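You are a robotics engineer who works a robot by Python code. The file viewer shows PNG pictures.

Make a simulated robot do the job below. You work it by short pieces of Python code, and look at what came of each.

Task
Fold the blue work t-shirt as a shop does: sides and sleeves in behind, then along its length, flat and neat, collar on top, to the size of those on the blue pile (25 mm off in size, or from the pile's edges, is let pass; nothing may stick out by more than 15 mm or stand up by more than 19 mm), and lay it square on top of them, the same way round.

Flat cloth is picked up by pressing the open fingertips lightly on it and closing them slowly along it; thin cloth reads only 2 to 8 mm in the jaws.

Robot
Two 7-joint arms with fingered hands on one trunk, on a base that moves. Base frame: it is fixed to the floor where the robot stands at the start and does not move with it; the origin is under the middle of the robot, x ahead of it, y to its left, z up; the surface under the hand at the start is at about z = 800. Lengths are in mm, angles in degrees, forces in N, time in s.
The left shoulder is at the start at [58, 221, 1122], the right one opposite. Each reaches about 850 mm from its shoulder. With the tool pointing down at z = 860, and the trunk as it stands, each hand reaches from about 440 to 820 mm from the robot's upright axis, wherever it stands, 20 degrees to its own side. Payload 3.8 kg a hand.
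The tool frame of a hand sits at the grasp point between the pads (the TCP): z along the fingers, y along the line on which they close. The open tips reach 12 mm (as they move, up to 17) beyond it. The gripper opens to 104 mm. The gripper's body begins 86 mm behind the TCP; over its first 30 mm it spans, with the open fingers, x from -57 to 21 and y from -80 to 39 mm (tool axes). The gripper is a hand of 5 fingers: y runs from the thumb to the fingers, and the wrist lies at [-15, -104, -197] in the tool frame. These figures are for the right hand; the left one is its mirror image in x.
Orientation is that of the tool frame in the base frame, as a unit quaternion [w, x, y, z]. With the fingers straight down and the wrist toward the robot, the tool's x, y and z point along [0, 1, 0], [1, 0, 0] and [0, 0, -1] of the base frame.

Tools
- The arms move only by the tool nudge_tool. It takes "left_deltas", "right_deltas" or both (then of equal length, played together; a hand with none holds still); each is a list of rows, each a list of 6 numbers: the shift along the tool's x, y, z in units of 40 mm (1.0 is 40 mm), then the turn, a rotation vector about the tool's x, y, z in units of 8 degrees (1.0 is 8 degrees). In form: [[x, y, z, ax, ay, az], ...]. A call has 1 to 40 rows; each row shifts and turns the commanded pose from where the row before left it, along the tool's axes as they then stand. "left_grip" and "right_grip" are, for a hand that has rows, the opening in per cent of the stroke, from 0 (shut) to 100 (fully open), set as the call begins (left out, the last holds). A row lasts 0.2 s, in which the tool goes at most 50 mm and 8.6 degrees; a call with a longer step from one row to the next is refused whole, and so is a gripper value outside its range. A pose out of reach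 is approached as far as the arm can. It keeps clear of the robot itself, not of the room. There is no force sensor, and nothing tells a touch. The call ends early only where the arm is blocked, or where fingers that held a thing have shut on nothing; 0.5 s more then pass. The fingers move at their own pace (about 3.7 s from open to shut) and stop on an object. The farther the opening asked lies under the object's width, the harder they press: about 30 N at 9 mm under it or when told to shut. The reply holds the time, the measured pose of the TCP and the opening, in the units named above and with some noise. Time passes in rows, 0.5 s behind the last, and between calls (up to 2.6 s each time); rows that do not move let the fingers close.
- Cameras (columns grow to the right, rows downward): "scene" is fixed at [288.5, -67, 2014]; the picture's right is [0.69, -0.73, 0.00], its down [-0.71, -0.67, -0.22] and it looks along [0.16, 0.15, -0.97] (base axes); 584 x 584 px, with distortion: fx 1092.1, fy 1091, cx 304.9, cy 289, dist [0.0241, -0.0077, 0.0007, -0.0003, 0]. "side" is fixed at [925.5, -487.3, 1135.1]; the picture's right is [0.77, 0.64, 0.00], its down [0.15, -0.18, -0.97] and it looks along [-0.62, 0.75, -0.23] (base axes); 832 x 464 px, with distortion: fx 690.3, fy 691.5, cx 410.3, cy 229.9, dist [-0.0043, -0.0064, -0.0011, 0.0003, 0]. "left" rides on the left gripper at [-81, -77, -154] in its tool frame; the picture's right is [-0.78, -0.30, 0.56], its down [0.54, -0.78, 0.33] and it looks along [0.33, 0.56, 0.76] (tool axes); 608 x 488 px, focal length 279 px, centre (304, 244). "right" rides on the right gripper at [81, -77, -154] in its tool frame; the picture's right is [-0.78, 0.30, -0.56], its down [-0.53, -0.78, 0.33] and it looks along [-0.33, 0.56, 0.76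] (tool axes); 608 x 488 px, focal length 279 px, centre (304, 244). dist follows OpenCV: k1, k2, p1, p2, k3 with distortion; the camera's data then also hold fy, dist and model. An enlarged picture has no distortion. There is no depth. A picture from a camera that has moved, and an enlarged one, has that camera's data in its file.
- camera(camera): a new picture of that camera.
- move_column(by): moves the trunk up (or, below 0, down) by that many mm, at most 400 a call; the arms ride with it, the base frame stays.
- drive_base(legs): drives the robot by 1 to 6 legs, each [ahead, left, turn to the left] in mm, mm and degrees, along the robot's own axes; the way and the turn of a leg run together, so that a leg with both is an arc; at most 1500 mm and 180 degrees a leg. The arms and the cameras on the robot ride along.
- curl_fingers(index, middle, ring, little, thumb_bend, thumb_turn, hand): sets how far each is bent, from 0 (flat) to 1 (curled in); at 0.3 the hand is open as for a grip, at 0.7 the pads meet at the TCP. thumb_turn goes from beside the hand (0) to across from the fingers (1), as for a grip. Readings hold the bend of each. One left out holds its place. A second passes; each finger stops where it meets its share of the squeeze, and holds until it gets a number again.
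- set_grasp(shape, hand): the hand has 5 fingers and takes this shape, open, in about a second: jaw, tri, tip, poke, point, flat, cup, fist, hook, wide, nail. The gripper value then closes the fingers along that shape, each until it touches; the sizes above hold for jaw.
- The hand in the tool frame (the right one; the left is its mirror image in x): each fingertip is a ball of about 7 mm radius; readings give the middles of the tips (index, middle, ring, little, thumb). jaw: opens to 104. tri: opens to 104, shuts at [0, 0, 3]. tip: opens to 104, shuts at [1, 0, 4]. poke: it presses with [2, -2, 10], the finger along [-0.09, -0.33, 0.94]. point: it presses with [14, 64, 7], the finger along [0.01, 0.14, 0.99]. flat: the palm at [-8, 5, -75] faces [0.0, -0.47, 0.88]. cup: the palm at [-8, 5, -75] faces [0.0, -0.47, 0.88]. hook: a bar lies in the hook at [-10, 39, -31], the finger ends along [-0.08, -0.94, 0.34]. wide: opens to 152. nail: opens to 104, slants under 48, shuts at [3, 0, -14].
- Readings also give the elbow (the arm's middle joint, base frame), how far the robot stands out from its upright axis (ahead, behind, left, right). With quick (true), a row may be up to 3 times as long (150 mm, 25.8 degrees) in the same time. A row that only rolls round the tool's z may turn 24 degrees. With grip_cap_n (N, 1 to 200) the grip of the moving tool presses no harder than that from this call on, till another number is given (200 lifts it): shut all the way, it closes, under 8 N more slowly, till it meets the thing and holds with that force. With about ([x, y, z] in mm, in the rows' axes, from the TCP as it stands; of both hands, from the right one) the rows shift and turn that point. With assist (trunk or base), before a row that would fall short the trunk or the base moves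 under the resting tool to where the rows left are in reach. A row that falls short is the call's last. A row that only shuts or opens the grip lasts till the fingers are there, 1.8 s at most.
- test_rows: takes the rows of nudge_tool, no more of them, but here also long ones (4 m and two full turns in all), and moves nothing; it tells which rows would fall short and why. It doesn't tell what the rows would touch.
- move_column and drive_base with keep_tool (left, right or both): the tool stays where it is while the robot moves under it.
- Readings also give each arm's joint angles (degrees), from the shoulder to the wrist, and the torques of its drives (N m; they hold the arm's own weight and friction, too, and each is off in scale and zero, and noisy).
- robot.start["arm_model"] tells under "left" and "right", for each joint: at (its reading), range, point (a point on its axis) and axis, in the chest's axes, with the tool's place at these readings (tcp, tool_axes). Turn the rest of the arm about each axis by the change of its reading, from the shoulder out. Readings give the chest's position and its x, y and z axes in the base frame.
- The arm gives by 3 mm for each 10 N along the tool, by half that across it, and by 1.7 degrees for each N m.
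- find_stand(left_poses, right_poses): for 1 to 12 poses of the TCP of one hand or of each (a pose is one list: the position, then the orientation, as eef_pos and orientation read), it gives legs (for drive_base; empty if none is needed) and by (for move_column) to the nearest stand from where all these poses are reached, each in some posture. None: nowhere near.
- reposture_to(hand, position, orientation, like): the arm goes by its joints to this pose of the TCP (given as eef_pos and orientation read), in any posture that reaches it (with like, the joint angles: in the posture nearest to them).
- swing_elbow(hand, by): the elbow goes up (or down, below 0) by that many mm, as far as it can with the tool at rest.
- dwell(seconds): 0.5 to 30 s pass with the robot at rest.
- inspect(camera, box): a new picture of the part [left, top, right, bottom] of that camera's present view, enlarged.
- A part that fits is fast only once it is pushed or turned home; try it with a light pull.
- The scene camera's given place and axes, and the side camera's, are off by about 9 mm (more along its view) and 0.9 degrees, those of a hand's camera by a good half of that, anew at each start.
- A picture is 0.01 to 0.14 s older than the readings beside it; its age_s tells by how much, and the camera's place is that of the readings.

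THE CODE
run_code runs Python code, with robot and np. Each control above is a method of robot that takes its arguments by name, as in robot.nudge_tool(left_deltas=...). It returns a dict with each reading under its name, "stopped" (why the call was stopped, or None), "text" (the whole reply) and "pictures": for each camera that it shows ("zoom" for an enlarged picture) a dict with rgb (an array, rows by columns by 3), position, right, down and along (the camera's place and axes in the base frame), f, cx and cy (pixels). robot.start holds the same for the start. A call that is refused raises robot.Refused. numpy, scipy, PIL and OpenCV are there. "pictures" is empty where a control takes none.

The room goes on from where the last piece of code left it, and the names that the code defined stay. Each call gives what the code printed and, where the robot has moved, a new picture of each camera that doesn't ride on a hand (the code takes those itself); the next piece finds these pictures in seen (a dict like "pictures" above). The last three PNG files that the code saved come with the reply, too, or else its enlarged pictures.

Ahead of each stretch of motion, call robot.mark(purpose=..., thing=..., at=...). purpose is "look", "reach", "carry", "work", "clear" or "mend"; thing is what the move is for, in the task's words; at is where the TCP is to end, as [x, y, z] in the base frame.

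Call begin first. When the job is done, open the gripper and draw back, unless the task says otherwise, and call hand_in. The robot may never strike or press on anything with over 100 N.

Request:
begin()

```text
The code runs in /workdir/runs/start0.
t: 0.0
left_eef_pos: [419.9, 240.2, 1064.6]
left_orientation: [-0.003, 0.705, 0.709, 0.002]
left_gripper_width: 103.7
left_shape: jaw
left_bend: [0.3, 0.3, 0.3, 0.3, 0.3, 0.97]
left_fingertips: [[-6.6, 57.9, 2.8], [10.5, 59.0, 4.6], [27.8, 60.6, -0.6], [43.1, 57.3, -19.5], [0.4, -59.8, 1.7]]
left_joint angles: [68.7, 69.8, -26.9, 134.9, 73.8, -101.0, 51.8]
left_joint torques: [8.82, 3.92, 6.23, -1.05, -0.61, 0.5, -0.06]
left_elbow: [169.0, 490.1, 1085.8]
right_eef_pos: [461.0, -192.3, 1110.0]
right_orientation: [-0.001, 0.709, 0.705, 0.002]
right_gripper_width: 103.7
right_shape: jaw
right_bend: [0.3, 0.3, 0.3, 0.3, 0.3, 0.97]
right_fingertips: [[5.9, 58.0, 2.2], [-10.9, 58.8, 3.9], [-28.0, 58.7, 0.5], [-43.6, 57.0, -18.7], [0.0, -59.1, 2.2]]
right_joint angles: [106.8, 61.6, -62.8, 122.7, -101.5, 97.6, -122.6]
right_joint torques: [10.43, -0.43, 7.05, -1.69, -0.56, -0.34, -0.02]
right_elbow: [218.0, -465.1, 1156.0]
trunk travel left (down, up): [-203.0, 254.0]
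robot x, y, heading: [-4.0, -0.8, 0.1]
stands out: [540.0, 320.0, 570.0, 540.0]
chest position: [19.1, -0.2, 1128.8]
chest axes: [[0.9857, 0.0, -0.1687], [0.0, 1.0, 0.0], [0.1687, 0.0, 0.9857]]
at 0 s; pictures: scene, side
```

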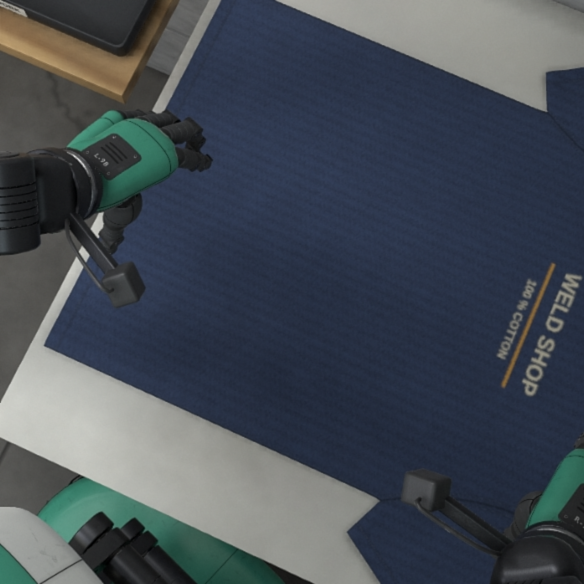

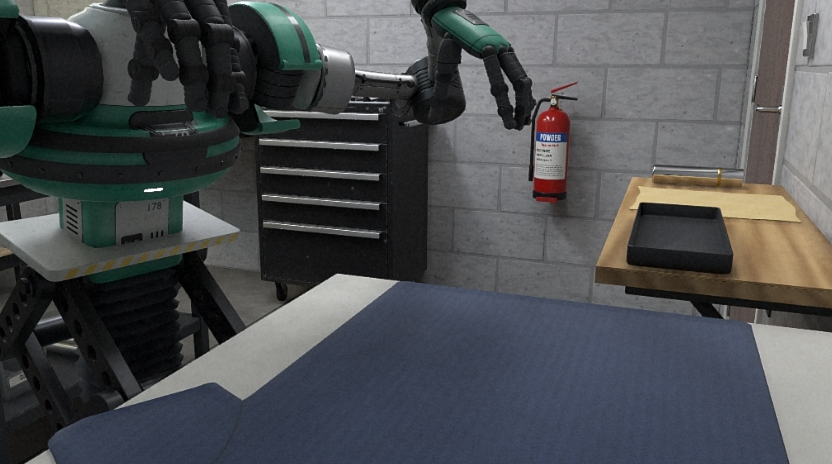

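```python
from PIL import Image
import json
print(robot.start.keys())
for k,v in robot.start.items():
    if k not in('pictures','text'): print(k, v)
P={}
for c in ['left','right']:
    r=robot.camera(camera=c)
    p=r['pictures'][c]; P[c]=p
    print(c,{k:v for k,v in p.items() if k!='rgb'})
    Image.fromarray(p['rgb']).resize((1216,976),Image.LANCZOS).save(f'{c}0.png')
for c in ['scene','side']:
    p=robot.start['pictures'][c]
    print(c,{k:v for k,v in p.items() if k!='rgb'})
```

```text
dict_keys(['stopped', 'text', 't', 'left_eef_pos', 'left_orientation', 'left_gripper_width', 'left_shape', 'left_bend', 'left_fingertips', 'left_joint angles', 'left_joint torques', 'left_elbow', 'right_eef_pos', 'right_orientation', 'right_gripper_width', 'right_shape', 'right_bend', 'right_fingertips', 'right_joint angles', 'right_joint torques', 'right_elbow', 'trunk travel left (down, up)', 'robot x, y, heading', 'stands out', 'chest position', 'chest axes', 'pictures', 'arm_model'])
stopped None
t 0.0
left_eef_pos [419.9, 240.2, 1064.6]
left_orientation [-0.003, 0.705, 0.709, 0.002]
left_gripper_width 103.7
left_shape jaw
left_bend [0.3, 0.3, 0.3, 0.3, 0.3, 0.97]
left_fingertips [[-6.6, 57.9, 2.8], [10.5, 59.0, 4.6], [27.8, 60.6, -0.6], [43.1, 57.3, -19.5], [0.4, -59.8, 1.7]]
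left_joint angles [68.7, 69.8, -26.9, 134.9, 73.8, -101.0, 51.8]
left_joint torques [8.82, 3.92, 6.23, -1.05, -0.61, 0.5, -0.06]
left_elbow [169.0, 490.1, 1085.8]
right_eef_pos [461.0, -192.3, 1110.0]
right_orientation [-0.001, 0.709, 0.705, 0.002]
right_gripper_width 103.7
right_shape jaw
right_bend [0.3, 0.3, 0.3, 0.3, 0.3, 0.97]
right_fingertips [[5.9, 58.0, 2.2], [-10.9, 58.8, 3.9], [-28.0, 58.7, 0.5], [-43.6, 57.0, -18.7], [0.0, -59.1, 2.2]]
right_joint angles [106.8, 61.6, -62.8, 122.7, -101.5, 97.6, -122.6]
right_joint torques [10.43, -0.43, 7.05, -1.69, -0.56, -0.34, -0.02]
right_elbow [218.0, -465.1, 1156.0]
trunk travel left (down, up) [-203.0, 254.0]
robot x, y, heading [-4.0, -0.8, 0.1]
stands out [540.0, 320.0, 570.0, 540.0]
chest position [19.1, -0.2, 1128.8]
chest axes [[0.9857, 0.0, -0.1687], [0.0, 1.0, 0.0], [0.1687, 0.0, 0.9857]]
arm_model {'left': {'at': [68.67, 69.76, -26.86, 134.93, 73.76, -101.04, 51.79], 'range': [[-66.0, 170.0], [-23.0, 147.0], [-147.0, 147.0], [2.0, 144.0], [-164.0, 164.0], [-115.0, 115.0], [-172.0, 172.0]], 'point': [[39.7, 152.1, 0.2], [39.7, 221.1, 0.2], [67.9, 303.3, -10.8], [155.1, 490.4, -16.5], [206.4, 425.7, 54.7], [269.2, 253.2, 181.4], [309.3, 253.7, 143.7]], 'axis': [[0.0, -1.0, 0.0], [0.3634, 0.0, 0.9316], [-0.3223, -0.9382, 0.1257], [0.6155, -0.3086, -0.7252], [-0.2816, 0.7733, -0.5681], [-0.5346, -0.6181, -0.5764], [-0.7281, -0.0093, 0.6854]], 'slides': [False, False, False, False, False, False, False], 'tcp': [405.6, 240.3, 4.5], 'tool_axes': [[-0.0064, 1.0, 0.0068], [0.9856, 0.0052, 0.1691], [0.169, 0.0078, -0.9856]]}, 'right': {'at': [106.76, 61.55, -62.82, 122.73, -101.53, 97.58, -122.57], 'range': [[-66.0, 170.0], [-23.0, 147.0], [-147.0, 147.0], [2.0, 144.0], [-164.0, 164.0], [-115.0, 115.0], [-172.0, 172.0]],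 'point': [[39.7, -152.1, 0.2], [39.7, -221.1, 0.2], [79.7, -298.2, 12.3], [191.1, -465.3, 60.0], [241.0, -393.1, 124.8], [301.7, -207.6, 232.6], [341.8, -207.6, 194.9]], 'axis': [[0.0, -1.0, 0.0], [0.2886, 0.0, -0.9574], [0.4561, -0.8792, 0.1375], [-0.6413, -0.2176, 0.7358], [0.2724, 0.8319, 0.4835], [-0.5747, 0.5437, -0.6117], [0.729, 0.0005, -0.6845]], 'slides': [False, False, False, False, False, False, False], 'tcp': [438.3, -192.3, 56.1], 'tool_axes': [[0.004, 1.0, 0.005], [0.9854, -0.0048, 0.1703], [0.1703, 0.0042, -0.9854]]}}
left {'position': array([ 341.9,  158.5, 1218.8]), 'right': array([-0.2926, -0.7728, -0.5632]), 'down': array([-0.7802,  0.5335, -0.3266]), 'along': array([ 0.5528,  0.3439, -0.759 ]), 'f': 279.2, 'cx': 304.0, 'cy': 244.0, 'age_s': 0.125}
right {'position': array([ 384.2, -110.5, 1265.2]), 'right': array([ 0.2927, -0.7805,  0.5524]), 'down': array([-0.7793, -0.5294, -0.3351]), 'along': array([ 0.554 , -0.3325, -0.7633]), 'f': 279.2, 'cx': 304.0, 'cy': 244.0, 'age_s': 0.117}
scene {'position': array([ 288.5,  -67. , 2014. ]), 'right': array([ 0.6868, -0.7268,  0.    ]), 'down': array([-0.7083, -0.6694, -0.2241]), 'along': array([ 0.1629,  0.1539, -0.9746]), 'f': 1092.1, 'cx': 304.9, 'cy': 289.0, 'fy': 1091.0, 'dist': array([ 0.0241, -0.0077,  0.0007, -0.0003,  0.    ]), 'model': 'radial', 'age_s': 0.11}
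side {'position': array([ 925.5, -487.3, 1135.1]), 'right': array([0.768 , 0.6405, 0.    ]), 'down': array([ 0.1486, -0.1782, -0.9727]), 'along': array([-0.623 ,  0.747 , -0.2321]), 'f': 690.3, 'cx': 410.3, 'cy': 229.9, 'fy': 691.5, 'dist': array([-0.0043, -0.0064, -0.0011,  0.0003,  0.    ]), 'model': 'radial', 'age_s': 0.122}
at 0 s; pictures: left0.png, right0.png
```

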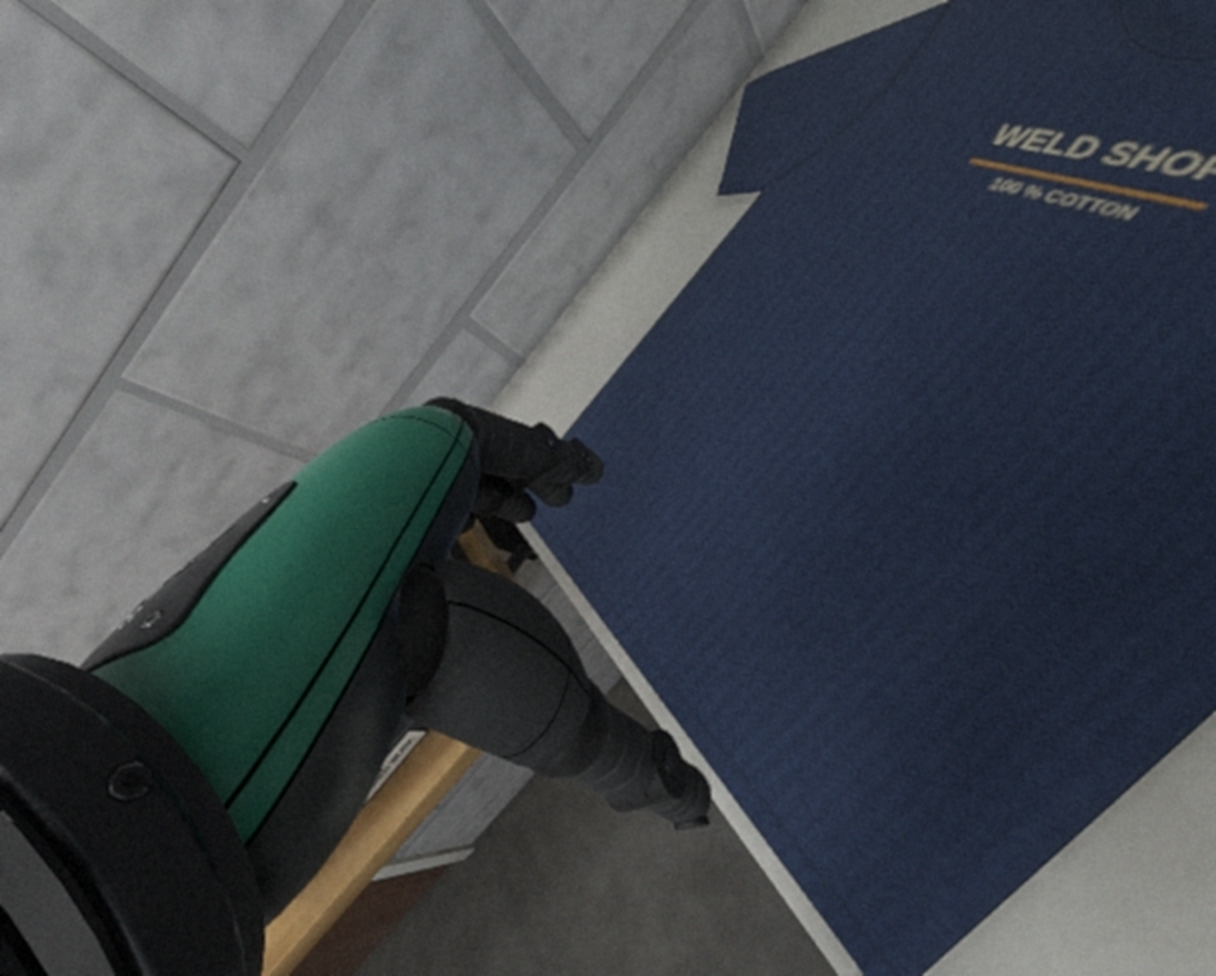

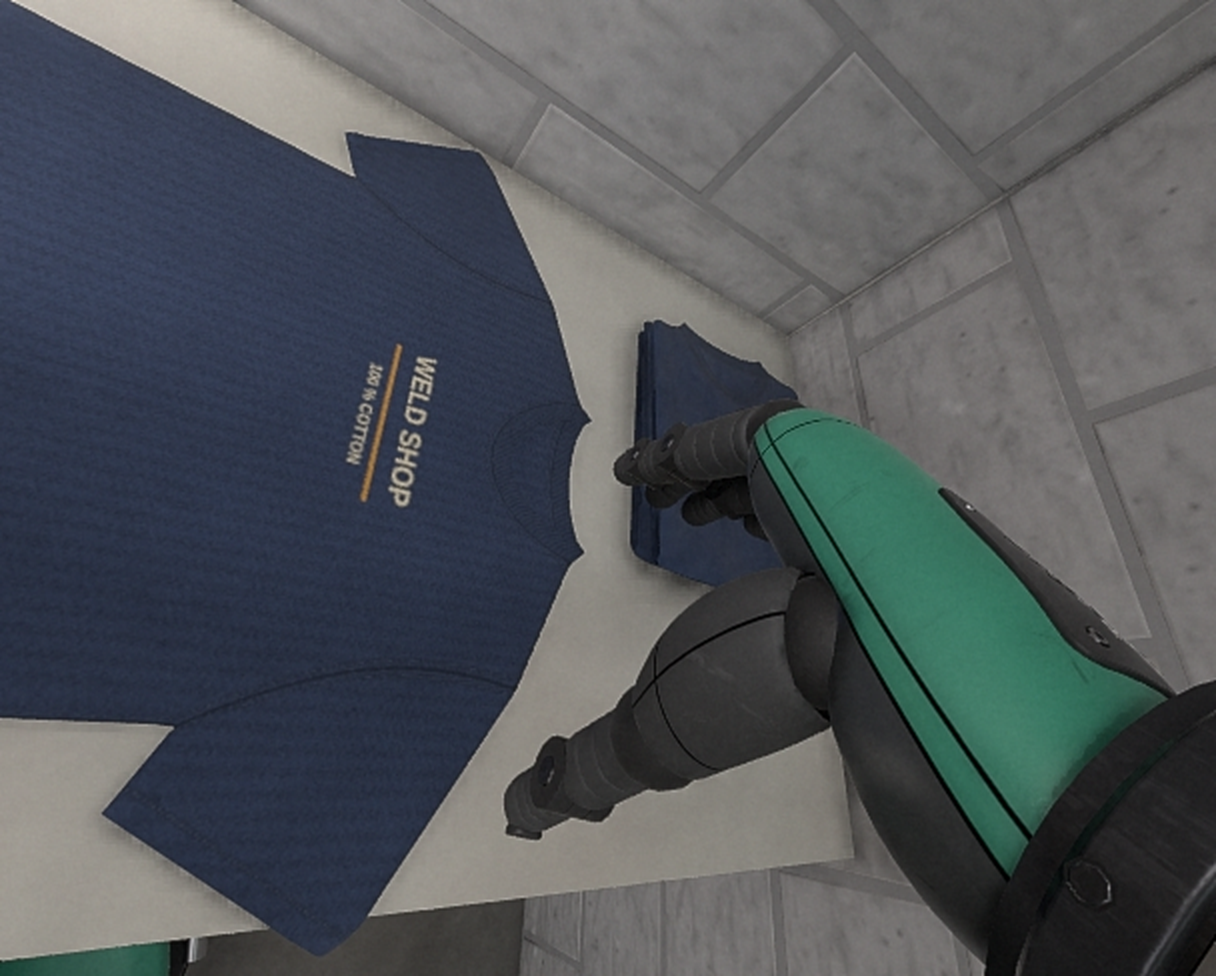

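```python
import cv2
from PIL import ImageDraw
def proj(p, X):
    X=np.asarray(X,float); d=X-p['position']
    x=d@p['right']; y=d@p['down']; z=d@p['along']
    x=x/z; y=y/z
    if 'dist' in p and p.get('dist') is not None:
        k1,k2,p1,p2,k3=p['dist']; r2=x*x+y*y
        rad=1+k1*r2+k2*r2**2+k3*r2**3
        x,y=x*rad+2*p1*x*y+p2*(r2+2*x*x), y*rad+p1*(r2+2*y*y)+2*p2*x*y
    u=p['f']*x+p['cx']; v=p.get('fy',p['f'])*y+p['cy']
    return np.stack([u,v],-1), z
def ray(p,u,v):
    x=(u-p['cx'])/p['f']; y=(v-p['cy'])/p.get('fy',p['f'])
    if 'dist' in p and p.get('dist') is not None:
        K=np.array([[p['f'],0,p['cx']],[0,p.get('fy',p['f']),p['cy']],[0,0,1]])
        x,y=cv2.undistortPoints(np.array([[[u,v]]],float),K,np.array(p['dist']))[0,0]
    d=x*p['right']+y*p['down']+p['along']
    return d/np.linalg.norm(d)
def hit(p,u,v,z=800):
    d=ray(p,u,v); return p['position']+d*(z-p['position'][2])/d[2]
def ortho(p,z=800,xr=(100,1200),yr=(-1000,600),s=0.8,grid=100,gain=1.5):
    # picture: up = +x, left = +y
    xs=np.arange(xr[1],xr[0],-1/s); ys=np.arange(yr[1],yr[0],-1/s)
    Y,X=np.meshgrid(ys,xs)
    uv,d=proj(p,np.stack([X,Y,np.full_like(X,z)],-1))
    uv[d<=0]=-10
    im=cv2.remap(p['rgb'],uv[...,0].astype('f4'),uv[...,1].astype('f4'),cv2.INTER_CUBIC)
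    im=(255*(np.clip(im/255.*gain,0,1))**0.8).astype('u1')
    I=Image.fromarray(im); D=ImageDraw.Draw(I,'RGBA')
    if grid:
        for x in np.arange(np.ceil(xr[0]/grid)*grid,xr[1],grid):
            r=(xr[1]-x)*s; D.line([(0,r),(I.width,r)],fill=(255,255,0,70)); D.text((2,r),str(int(x)),fill=(255,80,80,255))
        for y in np.arange(np.ceil(yr[0]/grid)*grid,yr[1],grid):
            c=(yr[1]-y)*s; D.line([(c,0),(c,I.height)],fill=(255,255,0,70)); D.text((c+2,2),str(int(y)),fill=(255,80,80,255))
    return I
S0=robot.start['pictures']
ortho(S0['scene']).save('o_scene.png'); ortho(P['left']).save('o_left.png'); ortho(P['right']).save('o_right.png')
```

```text
at 0 s; pictures: o_scene.png, o_left.png, o_right.png
```

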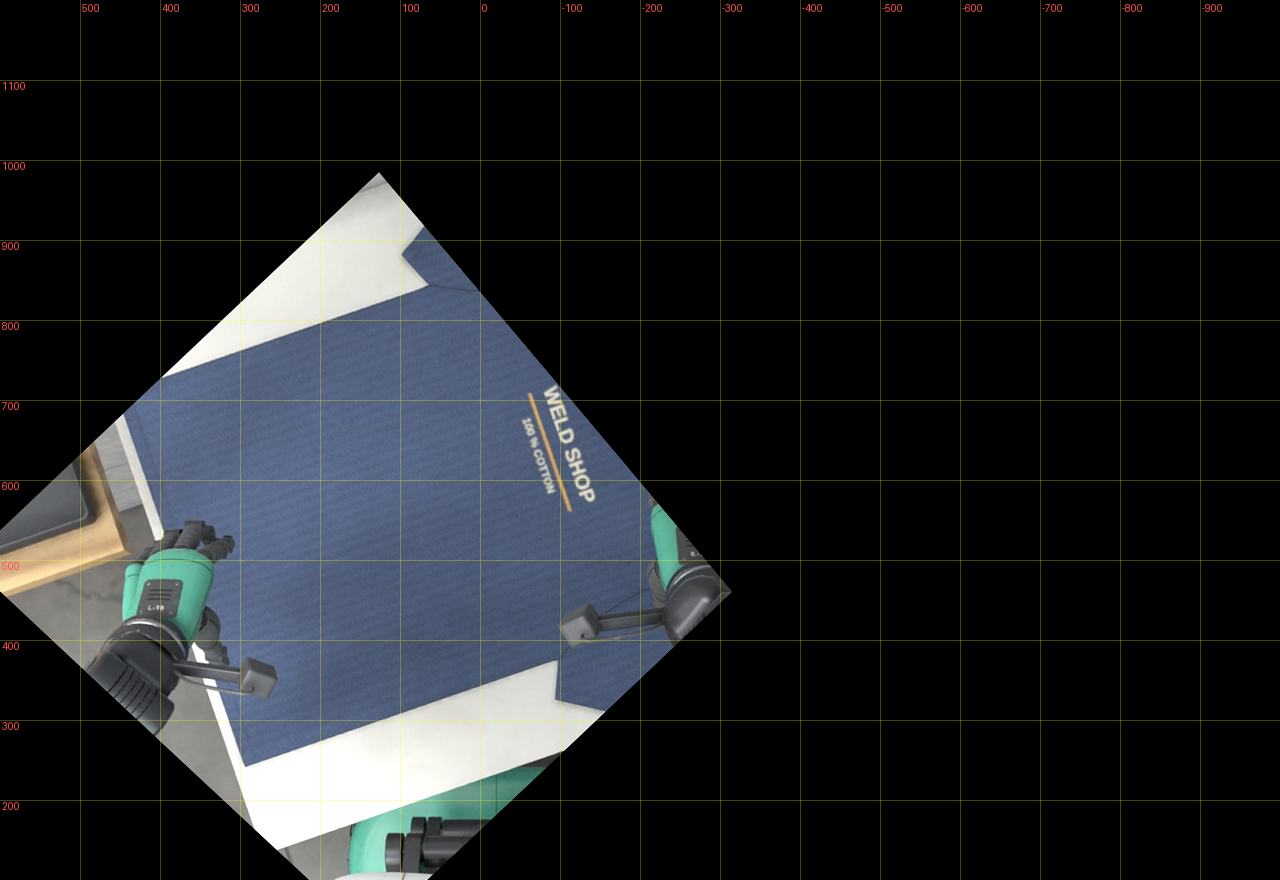

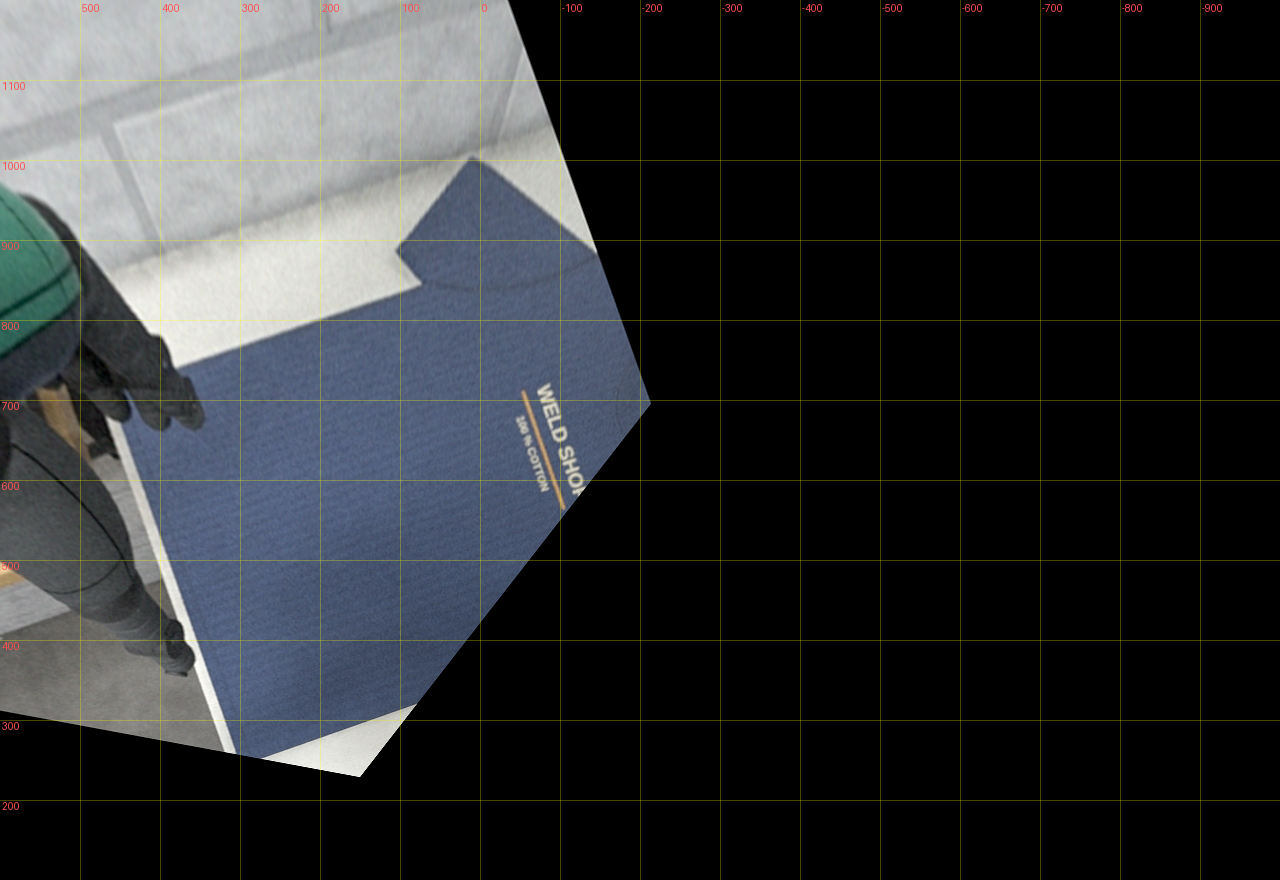

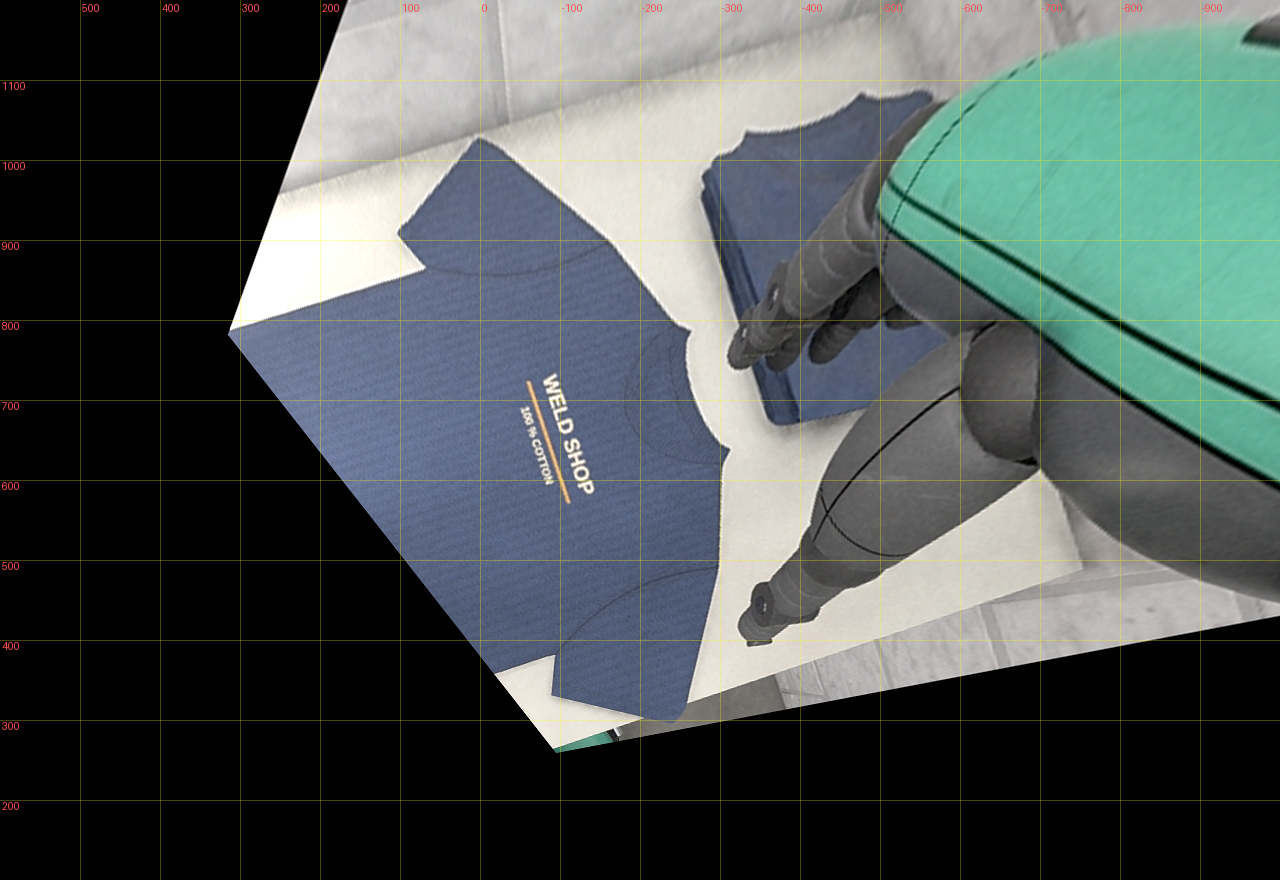

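```python
r=robot.inspect(camera='right',box=[290,140,430,310]); Z1=r['pictures']['zoom']; print(Z1['rgb'].shape,{k:v for k,v in Z1.items() if k!='rgb'})
def sv(p,name,g=1.0,gam=0.7):
    Image.fromarray((255*np.clip(p['rgb']/255.*g,0,1)**gam).astype('u1')).save(name)
sv(Z1,'z1.png',1.5)
r=robot.inspect(camera='right',box=[220,170,320,300]); Z2=r['pictures']['zoom']; sv(Z2,'z2.png',1.5)
r=robot.inspect(camera='side',box=[30,340,300,464]); Z3=r['pictures']['zoom']; sv(Z3,'z3.png',1.3)
```

```text
(488, 608, 3) {'position': array([ 384.2, -110.5, 1265.2]), 'right': array([ 0.2927, -0.7805,  0.5524]), 'down': array([-0.7793, -0.5294, -0.3351]), 'along': array([ 0.554 , -0.3325, -0.7633]), 'f': 801.4, 'cx': 143.2, 'cy': 298.5, 'age_s': 0.117}
at 0 s; pictures: z1.png, z2.png, z3.png
```

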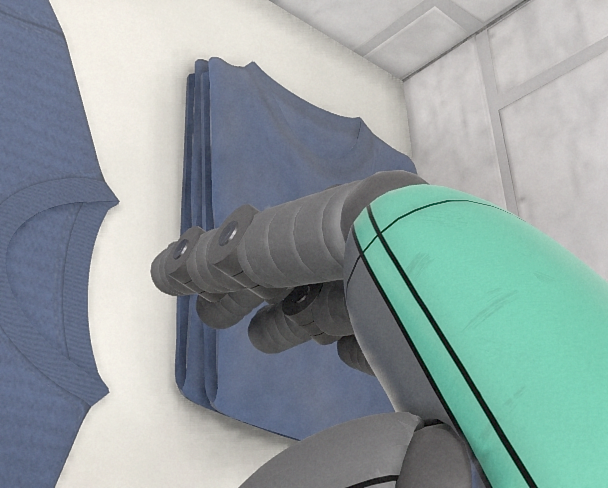

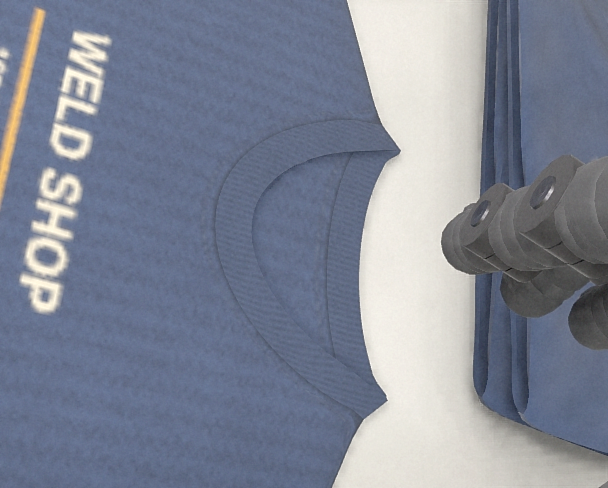

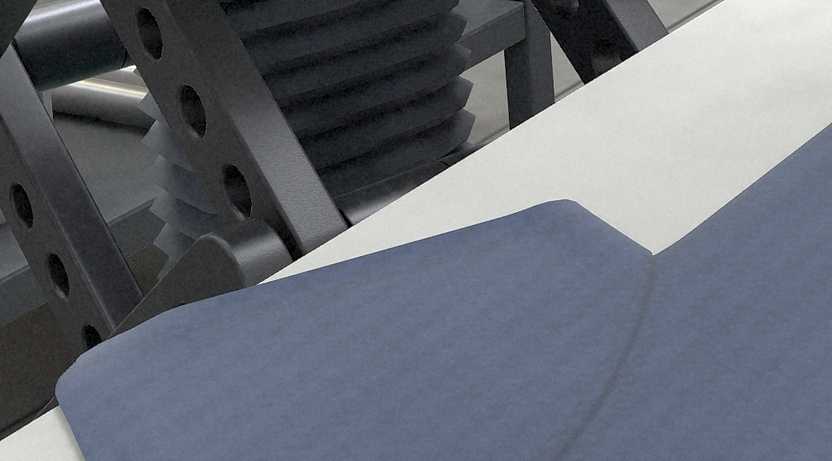

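```python
ZZ={}
def zoom(cam,box,name,g=1.4,up=1):
    r=robot.inspect(camera=cam,box=box); z=r['pictures']['zoom']; ZZ[name]=z
    im=(255*np.clip(z['rgb']/255.*g,0,1)**0.7).astype('u1')
    I=Image.fromarray(im)
    if up!=1: I=I.resize((int(I.width*up),int(I.height*up)),Image.LANCZOS)
    I.save(name+'.png'); return z
zoom('left',[350,390,470,488],'z1',up=1.5)
zoom('right',[30,350,230,488],'z2',up=1.5)
zoom('side',[690,290,832,370],'z3',1.0)
```

```text
at 0 s; pictures: z1.png, z2.png, z3.png
```

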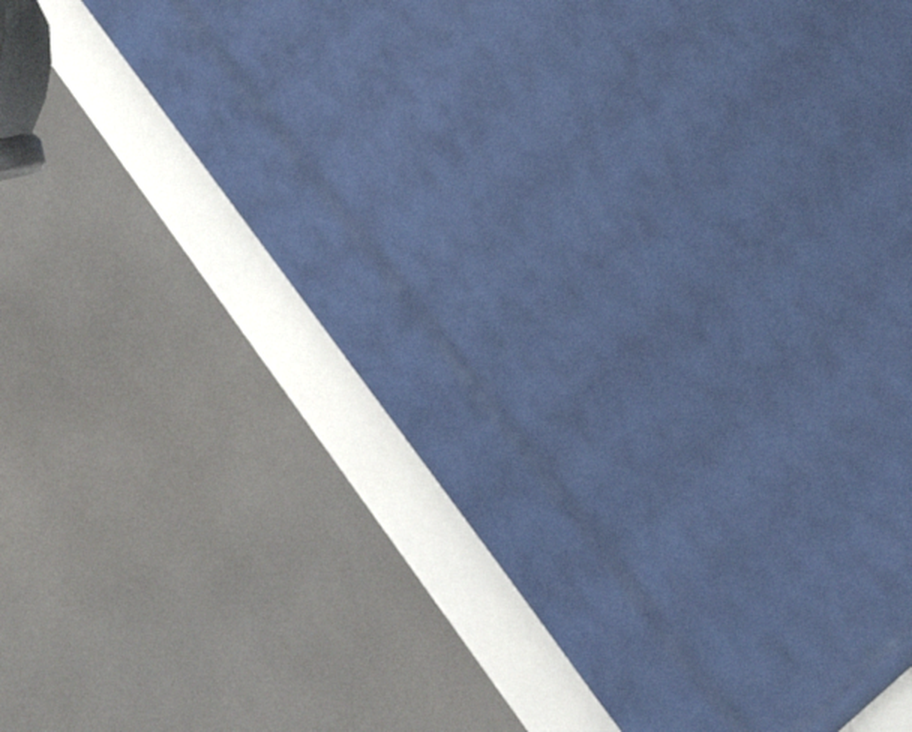

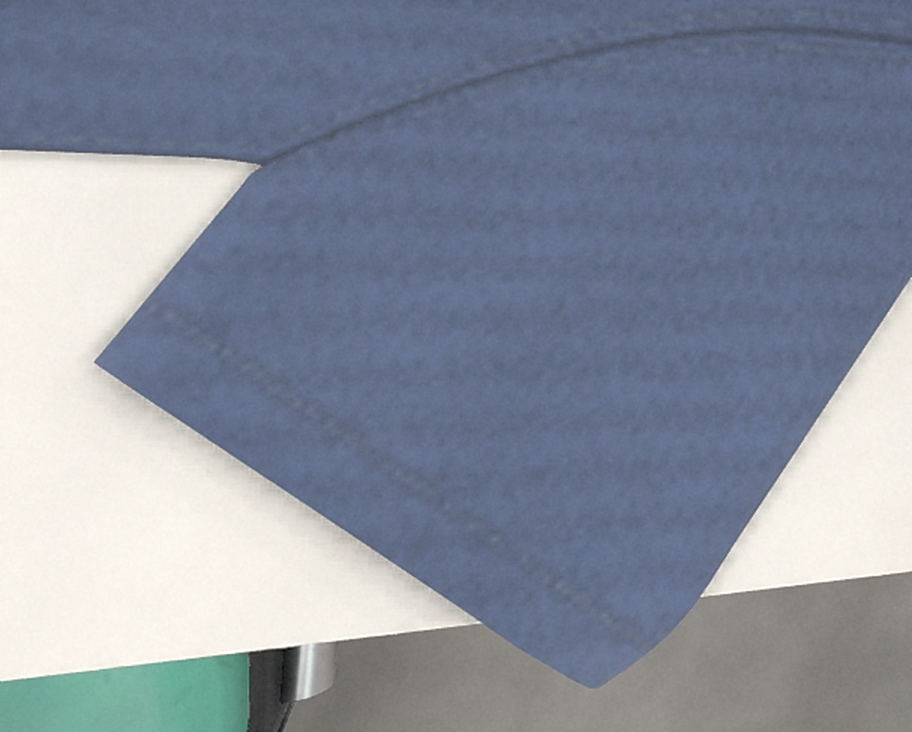

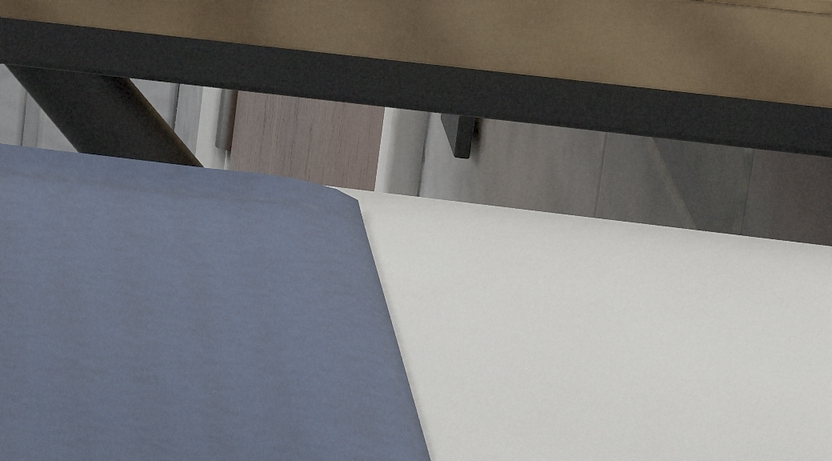

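```python
import time,datetime
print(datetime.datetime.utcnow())
C0={'scene':S0['scene'],'side':S0['side'],'left':P['left'],'right':P['right']}
guess={
 'scene':{'ol_far':(553,264),'ol_near':(503,387),'ap_near':(379,499),'ap_far':(548,113),'sl_near':(347,533),'sl_far':(546,72),'hem_near':(44,347)},
 'side':{'ap_near':(242,401),'sl_near':(215,383),'hem_near':(398,282),'hem_far':(751,324),'tab_fl':(337,274)},
 'left':{'ol_far':(485,80),'ol_near':(603,103),'ap_far':(380,96),'sl_far':(359,97),'tip_far':(373,42),'sh_far':(473,4)},
 'right':{'ol_far':(200,173),'ol_near':(182,250),'ap_near':(87,363),'ap_far':(177,88),'sl_near':(51,407),'sl_far':(173,66),'tip_far':(240,76),'sh_far':(275,150),'col_far':(296,210),'col_near':(292,276),'sh_near':(258,344),'tab_fr':(427,428),'tab_br':(394,166)}}
TZ={}
def tiles(cam,pts,name,half=12):
    ims=[]
    for k,(u,v) in pts.items():
        H,W=C0[cam]['rgb'].shape[:2]
        box=[max(0,u-40),max(0,v-40),min(W,u+40),min(H,v+40)]
        z=robot.inspect(camera=cam,box=box)['pictures']['zoom']; TZ[cam,k]=z
        d=ray(C0[cam],u,v); uv,_=proj(z,z['position']+d*1000)
        M=np.array([[1.5,0,110-1.5*uv[0]],[0,1.5,110-1.5*uv[1]]])
        im=cv2.warpAffine((255*np.clip(z['rgb']/255.*1.3,0,1)**0.7).astype('u1'),M,(220,220))
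        TZ[cam,k,'c']=uv
        I=Image.fromarray(im); D=ImageDraw.Draw(I,'RGBA'); D.text((2,2),cam+' '+k,fill=(255,0,0,255))
        for t in range(10,220,20):
            D.line([(t,0),(t,220)],fill=(255,255,0,110 if t==110 else 35)); D.line([(0,t),(220,t)],fill=(255,255,0,110 if t==110 else 35))
        ims.append(I)
    return ims
def montage(ims,name,n=5):
    w,h=ims[0].size; R=(len(ims)+n-1)//n
    M=Image.new('RGB',(n*w,R*h))
    for i,I in enumerate(ims): M.paste(I,((i%n)*w,(i//n)*h))
    M.save(name)
montage(tiles('scene',guess['scene'],'a')+tiles('side',guess['side'],'a'),'m1.png')
montage(tiles('left',guess['left'],'a')+tiles('right',guess['right'],'a'),'m2.png')
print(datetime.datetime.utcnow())
```

```text
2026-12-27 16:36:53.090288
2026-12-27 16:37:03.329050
at 0 s; pictures: m1.png, m2.png
```

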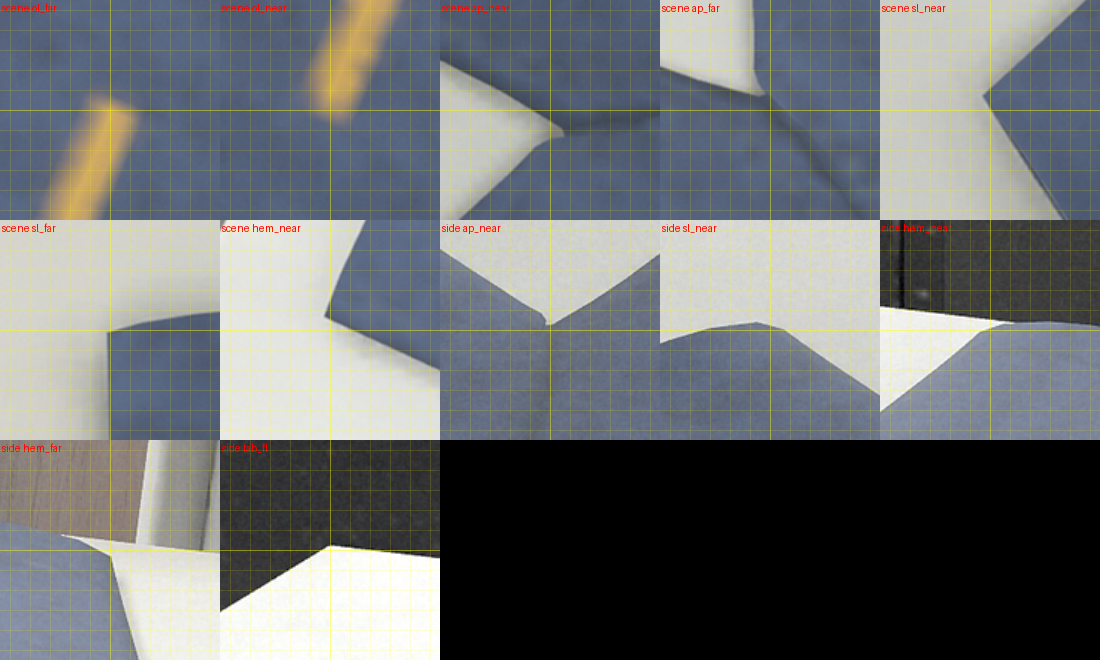

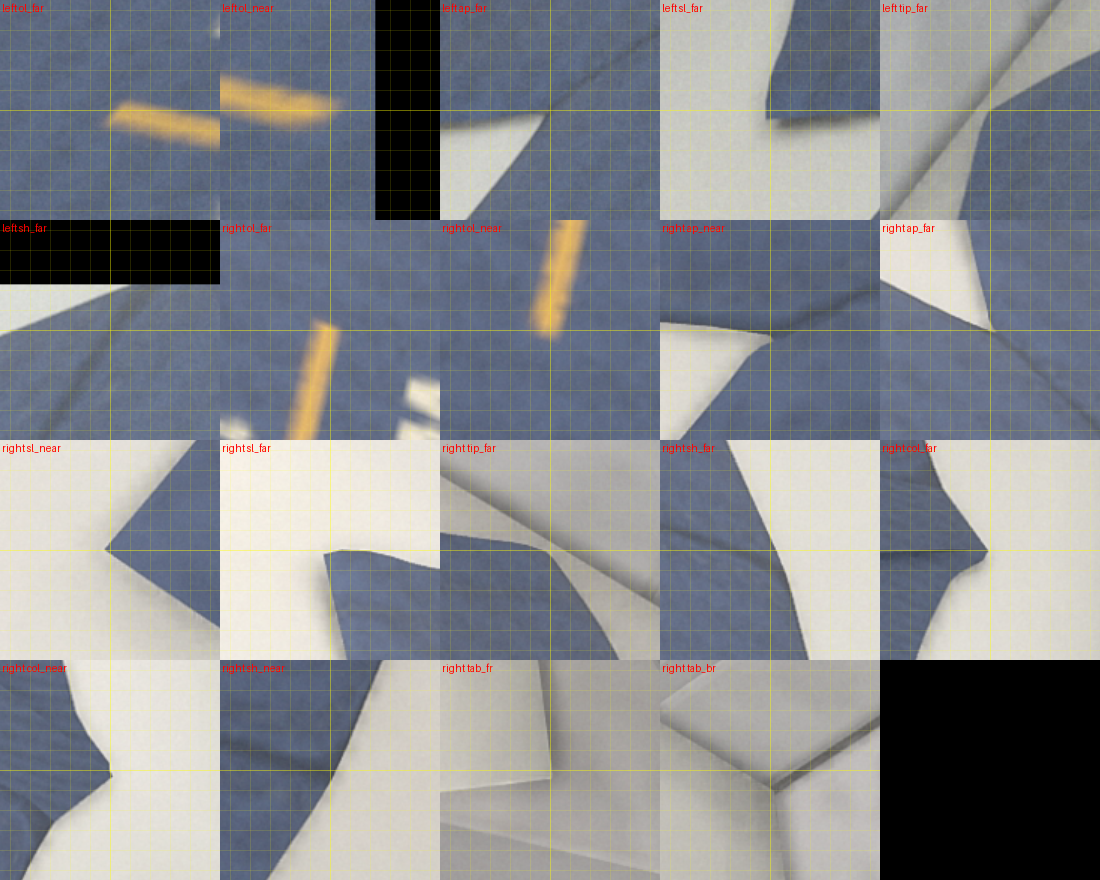

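```python
from scipy.optimize import least_squares
from scipy.spatial.transform import Rotation as Rot
obs_t={('scene','ol_far'):(114,103),('scene','ol_near'):(106,117),('scene','ap_near'):(125,133),('scene','ap_far'):(106,95),('scene','sl_near'):(102,96),('scene','sl_far'):(107,112),('scene','hem_near'):(104,97),
('side','ap_near'):(108,106),('side','sl_near'):(122,108),('side','hem_near'):(102,111),('side','hem_far'):(111,116),('side','tab_fl'):(109,105),
('left','ol_far'):(116,113),('left','ol_near'):(110,113),('left','ap_far'):(107,114),('left','sl_far'):(106,119),('left','tip_far'):(108,111),
('right','ol_far'):(107,105),('right','ol_near'):(104,116),('right','ap_near'):(113,118),('right','ap_far'):(114,112),('right','sl_near'):(105,110),('right','sl_far'):(104,114),('right','tip_far'):(107,111),('right','sh_far'):(120,120),('right','col_far'):(108,111),('right','col_near'):(113,116),('right','sh_near'):(113,118),('right','tab_fr'):(112,118),('right','tab_br'):(116,130)}
OBS=[]
for (c,k),(a,b) in obs_t.items():
    z=TZ[c,k]; uv=TZ[c,k,'c']+(np.array([a,b])-110)/1.5
    OBS.append((c,k,np.array([(uv[0]-z['cx'])/z['f'],(uv[1]-z['cy'])/z['f']])))
names=sorted({k for _,k,_ in OBS})
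dz={k:3. for k in names}; dz.update(ol_far=7,ol_near=7,tab_fl=0,tab_fr=0,tab_br=0)
cams=['scene','side','left','right']
def Rcam(p):
    R=np.stack([p['right'],p['down'],p['along']],1); U,_,V=np.linalg.svd(R); return U@V
def unpack(x):
    cp={c:(C0[c]['position']+x[6*i:6*i+3], Rcam(C0[c])@Rot.from_rotvec(np.radians(x[6*i+3:6*i+6])).as_matrix()) for i,c in enumerate(cams)}
    zt=x[24]; pts={k:np.array([x[25+2*j],x[26+2*j],zt+dz[k]]) for j,k in enumerate(names)}
    return cp,zt,pts
def res(x):
    cp,zt,pts=unpack(x); r=[]
    for c,k,n in OBS:
        o,R=cp[c]; d=R.T@(pts[k]-o); r+=list((d[:2]/d[2]-n)*d[2]/0.8)
    for i,c in enumerate(cams):
        sp,sa=(6,0.55) if i<2 else (3.8,0.35)
        r+=list(x[6*i:6*i+3]/sp)+list(x[6*i+3:6*i+6]/sa)
    r.append((zt-800)/10)
    return np.array(r)
x0=np.zeros(25+2*len(names)); x0[24]=800
for j,k in enumerate(names):
    c=[c for c,kk,_ in OBS if kk==k][0]; x0[25+2*j:27+2*j]=hit(C0[c],*guess[c][k])[:2]
sol=least_squares(res,x0); cp,zt,pts=unpack(sol.x)
cov=np.linalg.inv(sol.jac.T@sol.jac)
print('cost',sol.cost,'zt',zt,np.sqrt(cov[24,24])); print(sol.x[:24].reshape(4,6).round(2))
e=pts['tab_fr']-pts['tab_fl']; ang=np.degrees(np.arctan2(e[0],-e[1])); print('table angle',ang,np.linalg.norm(e))
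O=pts['tab_fl'][:2].copy(); U=np.array([np.cos(np.radians(ang)),np.sin(np.radians(ang))]); Wd=np.array([U[1],-U[0]])
def uw(X): d=np.asarray(X)[...,:2]-O; return np.stack([d@U,d@Wd],-1)
for k in names: print(k,pts[k].round(1),uw(pts[k]).round(1))
print('robot',uw([-4,-0.8]))
```

```text
cost 12.603783577686363 zt 795.789078570766 4.142048467878071
[[-2.21 -1.49  6.36  0.31  0.08  0.34]
 [-2.17  6.21  0.03 -0.28  0.04 -0.18]
 [ 1.24 -3.33  3.24  0.29  0.27  0.02]
 [ 0.51  1.44 -5.19 -0.29 -0.03 -0.55]]
table angle 18.907896728666195 1095.9838311553679
ap_far [853.2  65.2 798.8] [611.2 433.4]
ap_near [378.7 -96.2 798.8] [109.9 432.4]
col_far [ 779.8 -262.7  798.8] [435.4 719.8]
col_near [ 633.7 -312.8  798.8] [281.  719.9]
hem_far [722.  465.3 798.8] [616.7  12.4]
hem_near [246.4 299.4 798.8] [113.   15.3]
ol_far [712.8 -61.4 802.8] [437.3 507.7]
ol_near [ 564.4 -112.3  802.8] [280.4 507.8]
sh_far [ 889.2 -160.4  798.8] [572.1 658.6]
sh_near [ 488.5 -299.1  798.8] [148.1 660. ]
sl_far [891.8  99.  798.8] [658.6 414. ]
sl_near [328.4 -91.  798.8] [ 64.1 411.2]
tab_br [1187.8 -521.8  795.8] [ 737.5 1097.2]
tab_fl [134.6 277.2 795.8] [0. 0.]
tab_fr [ 489.7 -759.6  795.8] [  -0. 1096.]
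tip_far [1.0133e+03 7.0000e-01 7.9880e+02] [741.7 546.4]
robot [-221.18950732  218.14057393]
at 0 s; pictures: none, as the robot has not moved
```

```python
CORR={c:(Rcam(C0[c]).T@sol.x[6*i:6*i+3], Rot.from_rotvec(np.radians(sol.x[6*i+3:6*i+6])).as_matrix()) for i,c in enumerate(cams)}
def cal(p,c):
    q=dict(p); R=Rcam(p); t,dR=CORR[c]; q['position']=p['position']+R@t; R2=R@dR
    q['right'],q['down'],q['along']=R2.T; return q
ZT=796.
def B(u,w,z): return np.array([*(O+u*U+w*Wd),z])
def tortho(p,z,ur=(-50,800),wr=(-50,1150),s=1.0,grid=50,gain=1.4):
    us=ur[1]-(np.arange(int((ur[1]-ur[0])*s)))/s; ws=wr[0]+np.arange(int((wr[1]-wr[0])*s))/s
    Wg,Ug=np.meshgrid(ws,us)
    XY=O+Ug[...,None]*U+Wg[...,None]*Wd
    uv,d=proj(p,np.concatenate([XY,np.full(Ug.shape+(1,),z)],-1)); uv[d<=0]=-10
    im=cv2.remap(p['rgb'],uv[...,0].astype('f4'),uv[...,1].astype('f4'),cv2.INTER_CUBIC)
    im=(255*(np.clip(im/255.*gain,0,1))**0.75).astype('u1')
    I=Image.fromarray(im); D=ImageDraw.Draw(I,'RGBA')
    if grid:
        for x in np.arange(np.ceil(ur[0]/grid)*grid,ur[1],grid):
            r=(ur[1]-x)*s; D.line([(0,r),(I.width,r)],fill=(255,255,0,60)); D.text((2,r),str(int(x)),fill=(255,60,60,255))
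        for y in np.arange(np.ceil(wr[0]/grid)*grid,wr[1],grid):
            c=(y-wr[0])*s; D.line([(c,0),(c,I.height)],fill=(255,255,0,60)); D.text((c+2,2),str(int(y)),fill=(255,60,60,255))
    return I
za=zoom('right',[305,145,405,225],'z1',1.6,2)
zb=zoom('right',[300,235,400,315],'z2',1.6,2)
```

```text
at 0 s; pictures: z1.png, z2.png
```

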